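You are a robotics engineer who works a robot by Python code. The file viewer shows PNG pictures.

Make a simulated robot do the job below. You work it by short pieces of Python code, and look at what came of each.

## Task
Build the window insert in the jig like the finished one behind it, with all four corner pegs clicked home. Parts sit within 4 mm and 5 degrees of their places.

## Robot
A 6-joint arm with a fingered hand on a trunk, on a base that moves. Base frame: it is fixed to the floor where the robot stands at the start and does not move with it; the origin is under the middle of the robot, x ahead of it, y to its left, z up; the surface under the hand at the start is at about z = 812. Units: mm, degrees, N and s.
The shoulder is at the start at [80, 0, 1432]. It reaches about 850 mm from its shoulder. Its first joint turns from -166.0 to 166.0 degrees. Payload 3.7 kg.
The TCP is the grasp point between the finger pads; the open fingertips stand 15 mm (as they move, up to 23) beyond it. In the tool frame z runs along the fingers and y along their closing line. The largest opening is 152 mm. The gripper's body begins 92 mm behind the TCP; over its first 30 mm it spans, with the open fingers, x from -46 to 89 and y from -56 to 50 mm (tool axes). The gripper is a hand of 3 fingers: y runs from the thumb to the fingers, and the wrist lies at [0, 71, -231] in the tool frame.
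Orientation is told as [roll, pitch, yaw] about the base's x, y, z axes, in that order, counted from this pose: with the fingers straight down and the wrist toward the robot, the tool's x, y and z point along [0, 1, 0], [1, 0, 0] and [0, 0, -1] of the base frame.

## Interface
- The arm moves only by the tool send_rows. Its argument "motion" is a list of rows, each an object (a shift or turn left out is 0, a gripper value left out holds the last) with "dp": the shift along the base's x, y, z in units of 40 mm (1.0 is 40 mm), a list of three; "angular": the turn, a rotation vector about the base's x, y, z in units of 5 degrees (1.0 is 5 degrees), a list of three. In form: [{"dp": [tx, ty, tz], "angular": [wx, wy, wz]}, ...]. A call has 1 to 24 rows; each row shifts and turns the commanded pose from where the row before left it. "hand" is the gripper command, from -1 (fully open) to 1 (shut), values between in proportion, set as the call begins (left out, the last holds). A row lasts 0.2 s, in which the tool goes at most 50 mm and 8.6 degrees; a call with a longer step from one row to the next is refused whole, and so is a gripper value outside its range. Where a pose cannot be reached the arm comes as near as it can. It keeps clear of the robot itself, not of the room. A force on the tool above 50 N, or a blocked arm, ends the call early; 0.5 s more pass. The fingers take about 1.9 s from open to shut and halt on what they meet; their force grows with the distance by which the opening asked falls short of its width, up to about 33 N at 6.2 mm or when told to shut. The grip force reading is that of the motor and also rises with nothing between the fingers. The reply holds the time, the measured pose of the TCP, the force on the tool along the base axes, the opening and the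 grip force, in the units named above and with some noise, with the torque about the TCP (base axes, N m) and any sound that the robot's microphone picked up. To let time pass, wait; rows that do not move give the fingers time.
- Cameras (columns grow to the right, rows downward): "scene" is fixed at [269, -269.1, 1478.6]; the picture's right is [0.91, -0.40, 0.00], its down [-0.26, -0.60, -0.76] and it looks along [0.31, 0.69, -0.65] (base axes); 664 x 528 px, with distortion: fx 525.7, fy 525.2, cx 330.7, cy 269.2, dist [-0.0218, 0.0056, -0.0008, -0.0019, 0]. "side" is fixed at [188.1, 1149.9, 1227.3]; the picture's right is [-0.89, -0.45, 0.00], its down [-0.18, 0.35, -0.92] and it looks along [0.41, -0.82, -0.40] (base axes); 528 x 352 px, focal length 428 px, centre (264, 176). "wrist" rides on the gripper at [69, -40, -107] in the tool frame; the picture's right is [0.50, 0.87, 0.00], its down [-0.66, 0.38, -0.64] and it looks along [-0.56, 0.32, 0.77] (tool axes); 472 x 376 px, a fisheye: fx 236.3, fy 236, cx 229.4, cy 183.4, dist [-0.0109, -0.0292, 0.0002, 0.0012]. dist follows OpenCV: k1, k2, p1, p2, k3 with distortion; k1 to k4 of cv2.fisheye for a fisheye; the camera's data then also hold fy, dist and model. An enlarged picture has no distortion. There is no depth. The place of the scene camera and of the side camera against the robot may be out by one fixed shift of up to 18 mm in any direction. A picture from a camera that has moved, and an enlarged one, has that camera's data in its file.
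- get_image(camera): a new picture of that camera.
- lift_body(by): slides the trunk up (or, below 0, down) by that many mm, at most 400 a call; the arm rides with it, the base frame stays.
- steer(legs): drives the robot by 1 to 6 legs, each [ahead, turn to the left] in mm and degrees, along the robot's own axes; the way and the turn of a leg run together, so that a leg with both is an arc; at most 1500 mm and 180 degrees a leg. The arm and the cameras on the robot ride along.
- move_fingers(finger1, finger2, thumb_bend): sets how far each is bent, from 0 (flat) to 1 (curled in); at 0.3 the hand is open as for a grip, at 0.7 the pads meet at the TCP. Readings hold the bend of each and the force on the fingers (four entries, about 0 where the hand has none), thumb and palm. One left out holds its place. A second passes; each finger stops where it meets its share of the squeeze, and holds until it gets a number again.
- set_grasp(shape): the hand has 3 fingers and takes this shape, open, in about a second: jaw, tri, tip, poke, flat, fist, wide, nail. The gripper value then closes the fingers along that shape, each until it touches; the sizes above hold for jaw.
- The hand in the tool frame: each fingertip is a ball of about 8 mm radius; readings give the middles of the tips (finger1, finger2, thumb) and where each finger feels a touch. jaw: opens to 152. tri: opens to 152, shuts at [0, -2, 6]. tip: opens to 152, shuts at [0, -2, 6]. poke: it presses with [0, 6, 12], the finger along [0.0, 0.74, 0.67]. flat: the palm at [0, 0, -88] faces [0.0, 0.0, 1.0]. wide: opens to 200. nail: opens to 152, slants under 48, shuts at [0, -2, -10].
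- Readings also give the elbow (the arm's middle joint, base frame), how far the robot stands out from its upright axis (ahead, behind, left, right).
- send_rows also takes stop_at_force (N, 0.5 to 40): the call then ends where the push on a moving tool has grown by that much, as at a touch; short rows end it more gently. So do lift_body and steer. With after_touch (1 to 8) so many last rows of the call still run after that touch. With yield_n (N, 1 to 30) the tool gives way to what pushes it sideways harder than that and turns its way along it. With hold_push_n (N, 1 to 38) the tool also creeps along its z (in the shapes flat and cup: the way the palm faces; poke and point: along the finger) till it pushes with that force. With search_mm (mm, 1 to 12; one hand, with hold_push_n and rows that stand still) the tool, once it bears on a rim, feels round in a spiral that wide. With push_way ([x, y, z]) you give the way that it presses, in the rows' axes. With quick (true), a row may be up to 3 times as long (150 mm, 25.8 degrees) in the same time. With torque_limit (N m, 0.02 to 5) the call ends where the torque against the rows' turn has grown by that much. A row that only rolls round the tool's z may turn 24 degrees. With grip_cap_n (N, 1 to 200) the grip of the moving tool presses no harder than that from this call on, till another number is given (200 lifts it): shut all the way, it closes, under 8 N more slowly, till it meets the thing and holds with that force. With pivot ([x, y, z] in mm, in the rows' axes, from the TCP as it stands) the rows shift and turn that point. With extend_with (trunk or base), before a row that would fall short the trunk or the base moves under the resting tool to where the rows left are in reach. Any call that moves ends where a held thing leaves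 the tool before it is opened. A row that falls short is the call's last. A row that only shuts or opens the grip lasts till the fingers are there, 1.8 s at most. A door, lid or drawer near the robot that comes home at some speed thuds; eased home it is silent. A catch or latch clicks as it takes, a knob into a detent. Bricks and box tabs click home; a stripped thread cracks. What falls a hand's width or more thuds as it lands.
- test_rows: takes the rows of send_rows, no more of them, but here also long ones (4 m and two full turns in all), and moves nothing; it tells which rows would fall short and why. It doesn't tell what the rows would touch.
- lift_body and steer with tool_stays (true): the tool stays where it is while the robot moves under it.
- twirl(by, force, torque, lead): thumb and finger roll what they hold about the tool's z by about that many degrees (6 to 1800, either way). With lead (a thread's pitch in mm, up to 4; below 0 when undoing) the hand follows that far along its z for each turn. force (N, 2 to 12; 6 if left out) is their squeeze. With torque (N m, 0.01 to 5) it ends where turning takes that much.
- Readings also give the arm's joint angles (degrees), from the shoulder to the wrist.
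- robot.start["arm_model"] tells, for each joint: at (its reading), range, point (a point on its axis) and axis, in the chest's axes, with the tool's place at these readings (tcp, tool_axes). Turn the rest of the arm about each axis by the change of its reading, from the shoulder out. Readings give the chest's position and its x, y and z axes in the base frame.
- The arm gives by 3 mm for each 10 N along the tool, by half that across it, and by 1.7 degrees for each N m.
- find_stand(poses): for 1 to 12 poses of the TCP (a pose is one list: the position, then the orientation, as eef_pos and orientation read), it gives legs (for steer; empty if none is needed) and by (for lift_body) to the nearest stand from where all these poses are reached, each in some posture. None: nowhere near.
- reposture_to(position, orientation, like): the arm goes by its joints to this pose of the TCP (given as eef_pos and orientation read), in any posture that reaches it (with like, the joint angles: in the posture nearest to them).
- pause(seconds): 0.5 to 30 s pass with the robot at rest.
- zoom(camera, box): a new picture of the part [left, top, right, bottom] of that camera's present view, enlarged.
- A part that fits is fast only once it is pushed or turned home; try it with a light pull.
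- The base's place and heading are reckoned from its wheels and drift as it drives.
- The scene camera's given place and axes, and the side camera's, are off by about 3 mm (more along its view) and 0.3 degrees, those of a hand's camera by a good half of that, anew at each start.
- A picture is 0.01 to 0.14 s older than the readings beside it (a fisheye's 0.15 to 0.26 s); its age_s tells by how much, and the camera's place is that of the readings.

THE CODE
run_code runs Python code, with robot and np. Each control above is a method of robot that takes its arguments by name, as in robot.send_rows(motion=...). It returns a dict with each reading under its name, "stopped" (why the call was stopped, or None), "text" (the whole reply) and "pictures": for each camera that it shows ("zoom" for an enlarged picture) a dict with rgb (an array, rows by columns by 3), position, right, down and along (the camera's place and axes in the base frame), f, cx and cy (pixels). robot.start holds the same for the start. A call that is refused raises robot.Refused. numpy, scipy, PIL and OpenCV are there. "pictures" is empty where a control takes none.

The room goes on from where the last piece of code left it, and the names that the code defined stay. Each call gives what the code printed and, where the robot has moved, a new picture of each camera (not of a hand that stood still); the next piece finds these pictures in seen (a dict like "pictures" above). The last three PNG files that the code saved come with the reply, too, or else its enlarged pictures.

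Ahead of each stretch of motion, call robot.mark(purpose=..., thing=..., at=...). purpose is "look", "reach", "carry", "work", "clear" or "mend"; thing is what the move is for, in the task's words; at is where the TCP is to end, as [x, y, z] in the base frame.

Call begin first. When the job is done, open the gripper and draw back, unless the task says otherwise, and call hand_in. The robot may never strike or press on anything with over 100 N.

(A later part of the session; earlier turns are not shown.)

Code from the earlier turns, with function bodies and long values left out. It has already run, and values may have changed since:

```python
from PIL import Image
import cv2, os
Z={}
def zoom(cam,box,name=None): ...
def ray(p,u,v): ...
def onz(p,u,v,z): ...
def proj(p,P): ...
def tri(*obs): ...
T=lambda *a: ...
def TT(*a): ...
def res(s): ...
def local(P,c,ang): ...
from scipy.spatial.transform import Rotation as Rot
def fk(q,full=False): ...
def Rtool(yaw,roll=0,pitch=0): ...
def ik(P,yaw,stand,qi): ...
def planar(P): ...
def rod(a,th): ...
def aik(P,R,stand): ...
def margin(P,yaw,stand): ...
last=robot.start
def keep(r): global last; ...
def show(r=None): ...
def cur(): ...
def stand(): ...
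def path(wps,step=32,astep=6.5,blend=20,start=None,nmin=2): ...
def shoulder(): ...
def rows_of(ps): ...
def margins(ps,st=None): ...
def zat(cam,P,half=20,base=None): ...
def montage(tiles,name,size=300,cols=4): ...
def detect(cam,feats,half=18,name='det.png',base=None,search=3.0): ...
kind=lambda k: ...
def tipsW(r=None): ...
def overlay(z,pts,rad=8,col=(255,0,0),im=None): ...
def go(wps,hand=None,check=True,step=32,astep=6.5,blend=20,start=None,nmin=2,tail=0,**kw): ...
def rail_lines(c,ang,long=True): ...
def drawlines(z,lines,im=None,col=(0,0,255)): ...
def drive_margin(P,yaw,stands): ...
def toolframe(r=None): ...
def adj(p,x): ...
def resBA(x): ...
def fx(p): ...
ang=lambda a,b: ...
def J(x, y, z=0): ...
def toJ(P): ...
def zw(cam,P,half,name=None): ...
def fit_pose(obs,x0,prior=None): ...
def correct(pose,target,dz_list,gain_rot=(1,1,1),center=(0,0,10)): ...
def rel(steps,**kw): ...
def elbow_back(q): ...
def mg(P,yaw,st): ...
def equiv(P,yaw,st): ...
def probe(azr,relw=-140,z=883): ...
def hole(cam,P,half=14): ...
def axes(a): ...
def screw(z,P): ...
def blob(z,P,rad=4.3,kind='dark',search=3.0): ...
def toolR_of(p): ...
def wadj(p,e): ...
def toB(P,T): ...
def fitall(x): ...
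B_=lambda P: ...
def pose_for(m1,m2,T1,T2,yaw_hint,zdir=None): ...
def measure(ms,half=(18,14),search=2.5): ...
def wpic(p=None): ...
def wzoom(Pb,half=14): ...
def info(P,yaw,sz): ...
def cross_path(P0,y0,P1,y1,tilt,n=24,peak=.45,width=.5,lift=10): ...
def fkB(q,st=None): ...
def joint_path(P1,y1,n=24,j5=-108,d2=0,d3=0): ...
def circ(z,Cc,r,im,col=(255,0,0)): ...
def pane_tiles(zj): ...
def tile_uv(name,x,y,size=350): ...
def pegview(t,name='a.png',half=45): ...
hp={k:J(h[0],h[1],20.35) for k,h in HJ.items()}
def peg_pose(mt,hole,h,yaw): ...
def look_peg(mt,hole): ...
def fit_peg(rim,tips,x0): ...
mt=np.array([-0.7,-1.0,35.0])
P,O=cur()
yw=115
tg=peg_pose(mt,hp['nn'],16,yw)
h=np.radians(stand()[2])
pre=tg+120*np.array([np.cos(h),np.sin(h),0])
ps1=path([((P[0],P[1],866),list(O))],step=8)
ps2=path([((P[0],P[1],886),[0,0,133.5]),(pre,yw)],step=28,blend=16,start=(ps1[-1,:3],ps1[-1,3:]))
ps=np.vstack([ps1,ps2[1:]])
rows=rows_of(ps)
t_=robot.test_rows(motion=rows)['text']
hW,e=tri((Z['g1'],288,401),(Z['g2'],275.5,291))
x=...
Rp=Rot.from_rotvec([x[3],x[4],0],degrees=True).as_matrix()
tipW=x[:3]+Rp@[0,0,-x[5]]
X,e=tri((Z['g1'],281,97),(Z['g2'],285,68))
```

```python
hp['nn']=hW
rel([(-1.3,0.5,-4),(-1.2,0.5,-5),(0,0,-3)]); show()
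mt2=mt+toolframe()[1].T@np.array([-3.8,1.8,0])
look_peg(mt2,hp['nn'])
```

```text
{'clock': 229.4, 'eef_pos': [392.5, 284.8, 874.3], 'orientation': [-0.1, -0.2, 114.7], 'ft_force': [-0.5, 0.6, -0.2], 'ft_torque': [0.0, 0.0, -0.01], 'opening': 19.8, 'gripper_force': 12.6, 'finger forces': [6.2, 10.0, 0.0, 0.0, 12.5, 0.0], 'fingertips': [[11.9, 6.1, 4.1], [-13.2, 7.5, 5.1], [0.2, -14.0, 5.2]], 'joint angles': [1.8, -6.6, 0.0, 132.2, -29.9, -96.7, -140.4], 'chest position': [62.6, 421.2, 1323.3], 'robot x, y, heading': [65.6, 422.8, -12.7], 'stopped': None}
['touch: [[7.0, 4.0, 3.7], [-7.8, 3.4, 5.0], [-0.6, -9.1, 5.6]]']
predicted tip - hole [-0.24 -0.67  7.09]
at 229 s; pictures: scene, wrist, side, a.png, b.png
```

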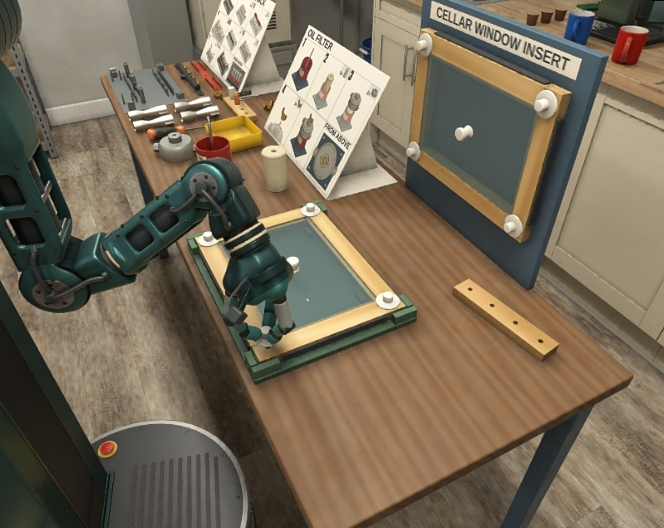

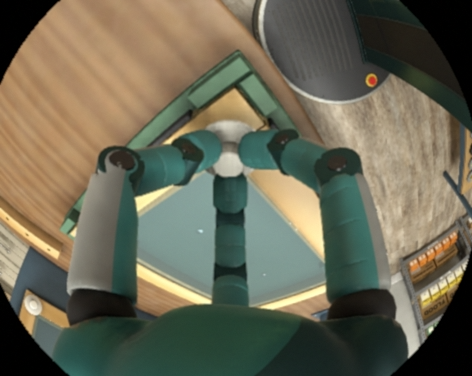

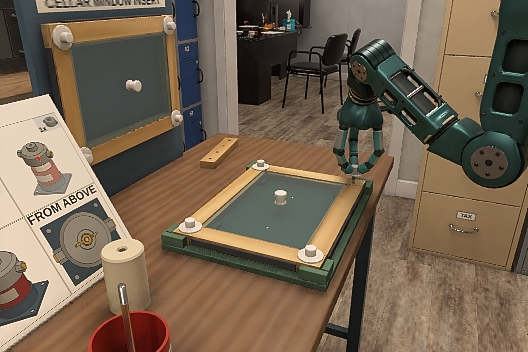

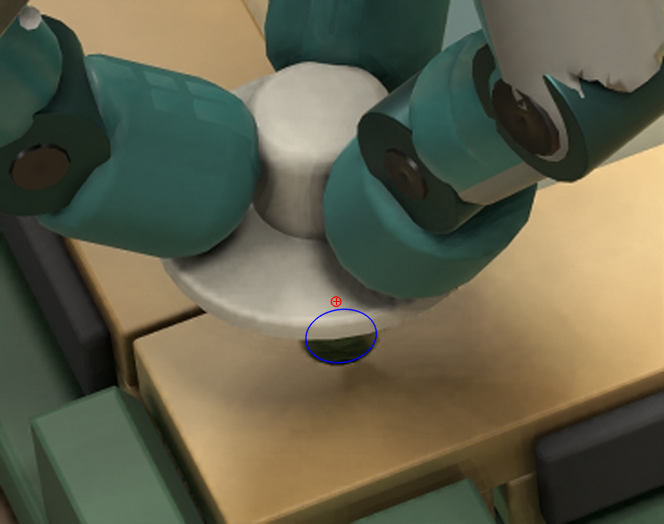

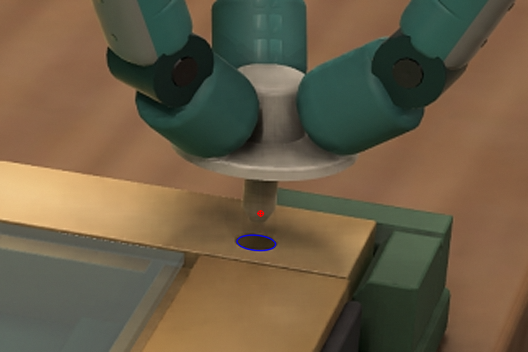

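```python
x,e=fit_peg([(Z['g1'],[(162,260),(178,288),(213,316),(262,333),(322,339),(380,331),(430,311),(455,293)],0.6),(Z['g2'],[(175,150),(195,165),(235,176),(275,180),(315,178),(345,170),(356,159)],0.5)],[(Z['g2'],258,218)],hW+[0,0,24])
Rp=Rot.from_rotvec([x[3],x[4],0],degrees=True).as_matrix(); d=x[:3]+Rp@[0,0,-x[5]]-hW; print(d,x[3:],e)
assert np.abs(d[:2]).max()<2.5
rel([(-d[0],-d[1],-2),(0,0,-2.5)]+[(0,0,-3)]*4+[(0,0,-2)]*3,stop_at_force=8); show()
look_peg(mt2,hp['nn'])
```

```text
[ 0.07 -0.51  5.59] [ 0.92  0.61 17.31] 0.34506021798059017
{'clock': 231.7, 'eef_pos': [391.4, 285.3, 855.3], 'orientation': [-0.3, 0.0, 114.7], 'ft_force': [-0.4, -0.6, 6.2], 'ft_torque': [-0.02, 0.01, 0.0], 'opening': 20.8, 'gripper_force': 17.8, 'finger forces': [11.4, 15.9, 0.0, 0.0, 20.8, 0.1], 'fingertips': [[12.0, 7.2, 3.3], [-11.6, 6.9, 3.3], [-0.2, -15.3, 4.9]], 'joint angles': [1.5, -8.3, 0.0, 129.2, -30.0, -92.5, -137.8], 'chest position': [61.8, 423.0, 1323.6], 'robot x, y, heading': [65.6, 422.8, -12.7], 'stopped': None}
['touch: [[6.5, 3.2, 3.4], [-8.1, 4.8, 4.8], [0.2, -9.7, 6.4]]']
predicted tip - hole [ -1.18  -0.24 -11.92]
at 232 s; pictures: scene, wrist, side, a.png, b.png
```

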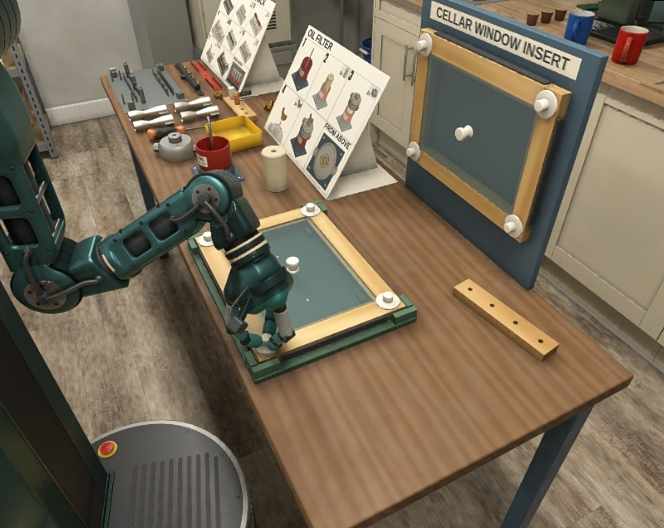

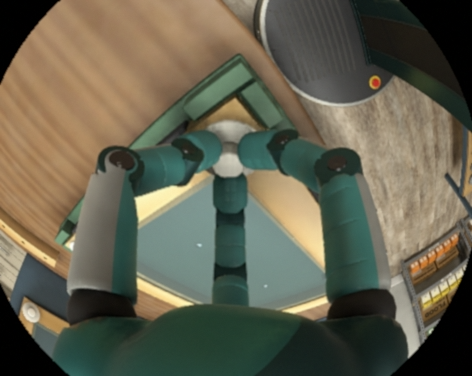

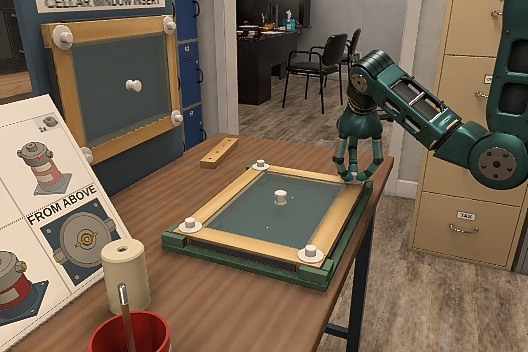

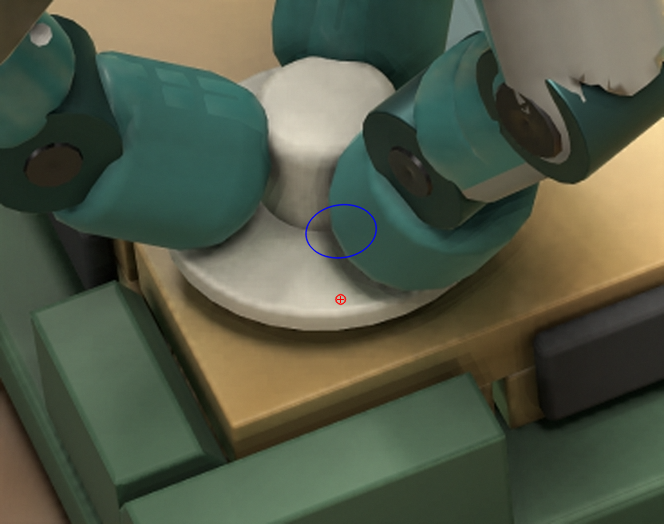

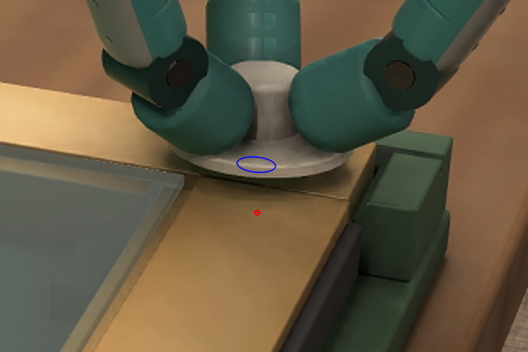

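```python
robot.mark(purpose='work',thing='fourth peg',at=[391.4,285.3,851])
rel([(0,0,-1.5)]*7,stop_at_force=24); show()
look_peg(mt2,hp['nn'])
```

```text
{'clock': 233.6, 'eef_pos': [391.6, 286.0, 849.5], 'orientation': [-0.4, 0.5, 114.7], 'ft_force': [-3.2, -1.8, 16.2], 'ft_torque': [-0.13, -0.06, 0.01], 'opening': 20.6, 'gripper_force': 17.8, 'finger forces': [11.6, 18.4, 0.0, 0.0, 27.0, 0.0], 'fingertips': [[12.0, 7.2, 3.3], [-11.6, 6.9, 3.3], [-0.6, -13.8, 4.7]], 'joint angles': [1.2, -8.9, 0.0, 128.2, -30.3, -91.0, -136.7], 'chest position': [61.3, 422.2, 1324.0], 'robot x, y, heading': [65.6, 422.8, -12.7], 'stopped': None}
['touch: [[6.5, 4.2, 2.3], [-7.9, 5.0, 5.6], [2.0, -11.0, 7.0]]', 'heard: snap']
predicted tip - hole [ -0.8    0.21 -17.74]
at 234 s; pictures: scene, wrist, side, a.png, b.png
```

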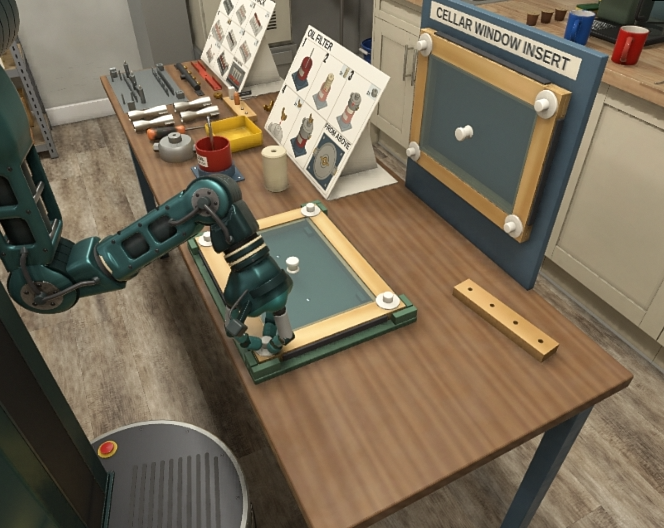

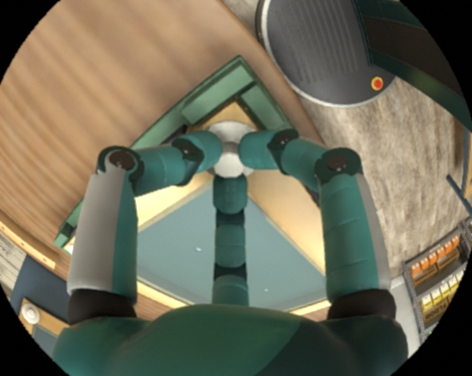

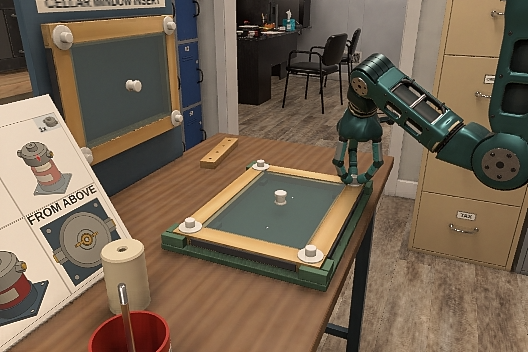

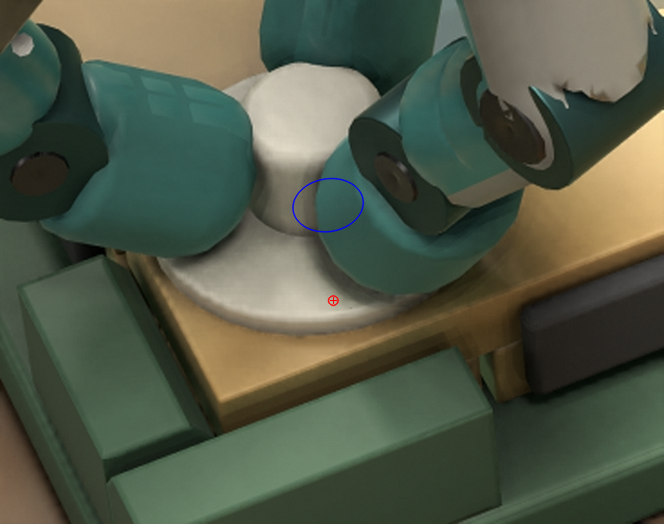

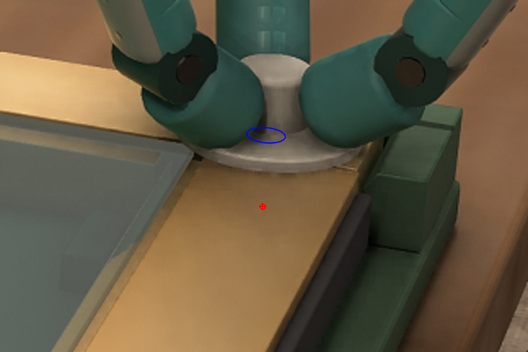

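```python
rel([(0,0,3.5),(0,0,3.3),(0,0,2.6),(0,0,0),(0,0,0),(0,0,0)]); show()
print(last.get('mean force'))
if last['mean force'][2]<-1:
    P,O=cur()
    robot.mark(purpose='clear',thing='window insert',at=[440,110,960])
    rel([(0,0,-0.7),(0,0,0),(0,0,0),(0,0,0),(0,0,8),(0,0,16),(0,0,14)],hand=0.5); show()
    w=[((410,235,915),113),((440,110,960),108)]
    print(margins(path(w,step=24,blend=25)))
    go(w,step=24,blend=25,hand=-1); show()
```

```text
{'clock': 235.3, 'eef_pos': [391.3, 285.7, 850.1], 'orientation': [-0.2, 0.0, 114.7], 'ft_force': [-0.3, -0.7, -2.0], 'ft_torque': [0.0, -0.01, 0.02], 'opening': 20.2, 'gripper_force': 17.9, 'finger forces': [9.1, 13.3, 0.1, 0.0, 16.2, 0.0], 'fingertips': [[12.0, 7.2, 3.3], [-12.8, 7.5, 5.1], [0.4, -14.3, 4.8]], 'joint angles': [1.6, -8.7, 0.0, 128.7, -29.8, -91.9, -137.5], 'chest position': [62.5, 422.2, 1323.4], 'robot x, y, heading': [65.6, 422.8, -12.7], 'stopped': None}
['mean force: [0.01, -0.15, -2.74]', 'touch: [[6.9, 3.8, 3.4], [-7.2, 4.0, 5.0], [-0.7, -8.3, 5.0]]']
[0.01, -0.15, -2.74]
{'clock': 237.9, 'eef_pos': [392.6, 286.9, 889.7], 'orientation': [-0.3, 0.1, 114.7], 'ft_force': [0.3, -0.2, 0.4], 'ft_torque': [0.0, 0.0, -0.01], 'opening': 38.3, 'gripper_force': 0.1, 'finger forces': [0.1, 0.0, 0.0, 0.1, 0.1, 0.0], 'fingertips': [[23.2, 13.1, 6.0], [-23.3, 12.5, 6.3], [-0.1, -26.9, 6.0]], 'joint angles': [1.2, -5.3, 0.0, 134.7, -30.6, -100.1, -141.8], 'chest position': [62.5, 422.3, 1323.4], 'robot x, y, heading': [65.6, 422.8, -12.7], 'stopped': None}
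[12. 12. 13. 13. 12. 12. 12. 12. 12. 13. 13.]
{'clock': 240.4, 'eef_pos': [436.1, 108.0, 959.2], 'orientation': [0.4, -0.4, 108.2], 'ft_force': [-0.1, -0.8, 0.5], 'ft_torque': [0.02, 0.0, 0.02], 'opening': 151.7, 'gripper_force': 0.0, 'finger forces': [0.1, 0.0, 0.0, 0.0, 0.0, 0.1], 'fingertips': [[73.3, 42.2, 6.4], [-73.6, 41.8, 5.7], [-0.1, -84.7, 6.1]], 'joint angles': [27.2, 21.6, 0.0, 116.5, -20.5, -102.4, -158.9], 'chest position': [62.3, 422.0, 1323.4], 'robot x, y, heading': [65.6, 422.8, -12.7], 'stopped': None}
at 240 s; pictures: scene, wrist, side
```

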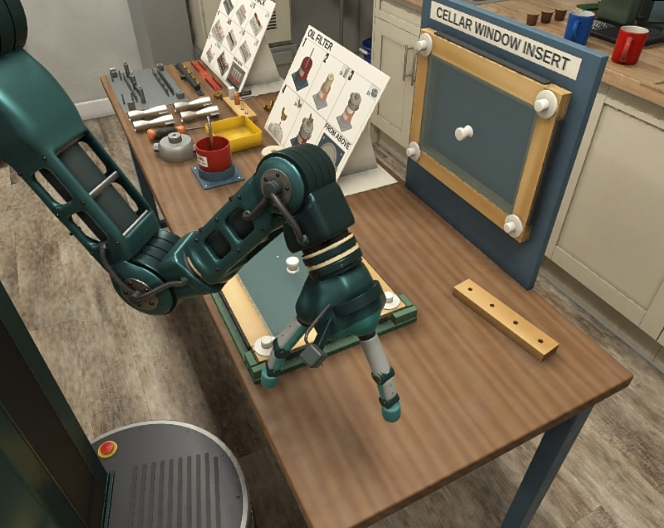

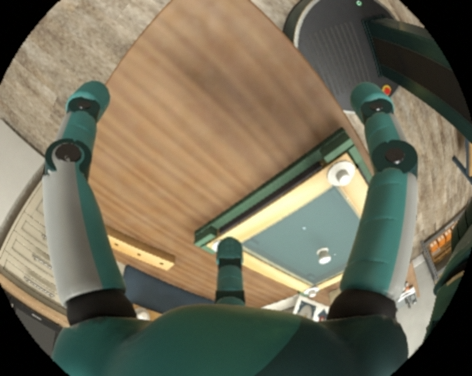

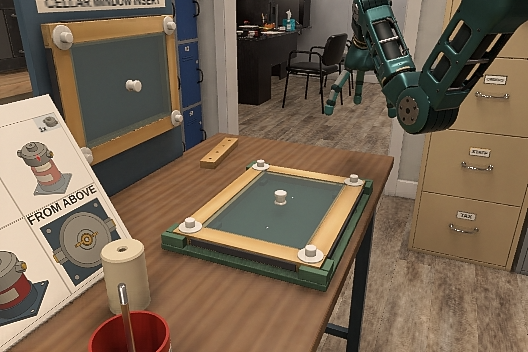

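```python
z=fx(zoom('side',[150,140,390,300])); Image.fromarray(z['rgb']).resize((1056,704),Image.BICUBIC).save('a.png')
ims=[]
for cam in('side','scene'):
    for k in('nf','ff','fn','nn'):
        c=hp[k].copy(); c[2]=835.85; z=zw(cam,c+[0,0,6],20 if cam=='scene' else 15); im=z['rgb'].copy()
        im=circ(z,c+[0,0,15.9],9,im); im=circ(z,c+[0,0,0.3],20.5,im,(0,0,255))
        h,w=im.shape[:2]; im=im[:,(w-h)//2:(w+h)//2].copy(); cv2.putText(im,cam+' '+k,(8,34),0,1.1,(255,0,255),2); ims.append(im)
montage(ims,'det.png',size=350)
```

```text
at 240 s; pictures: a.png, det.png
```

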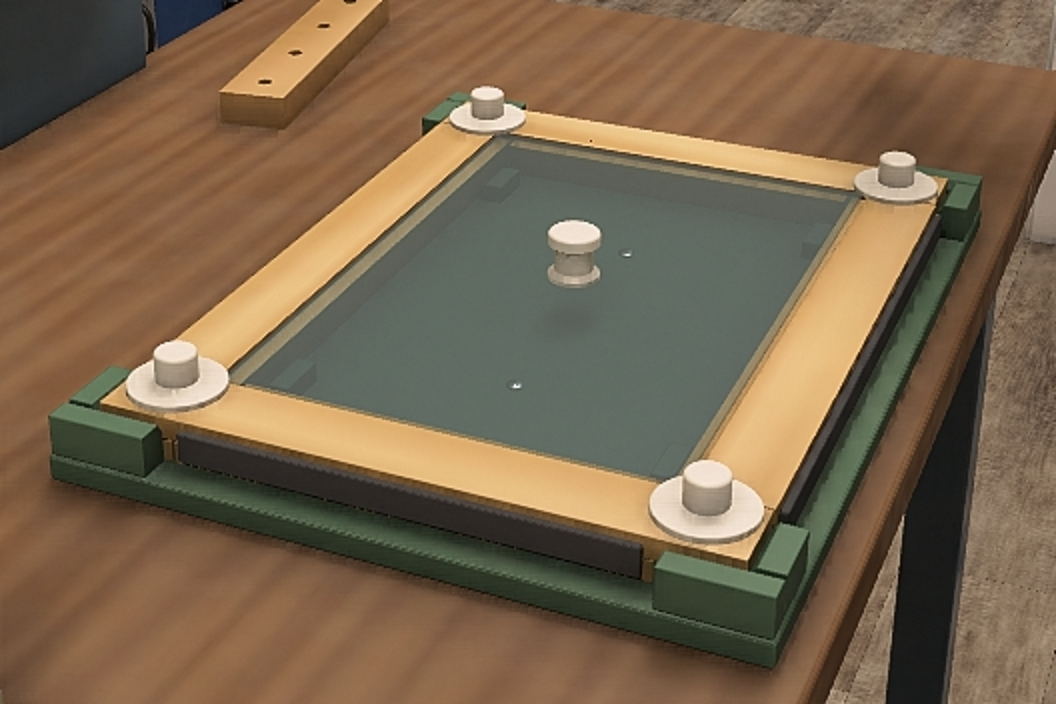

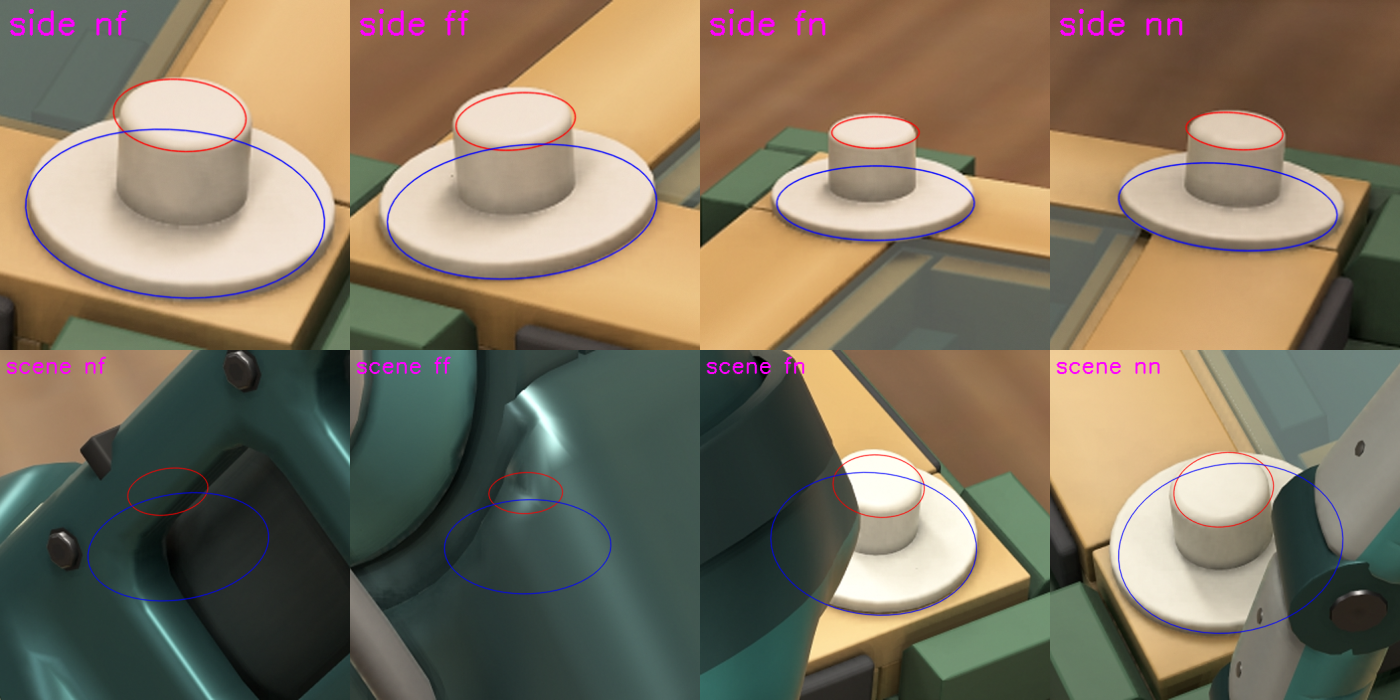

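Request:
hand_in()

```text
Handed in.
```

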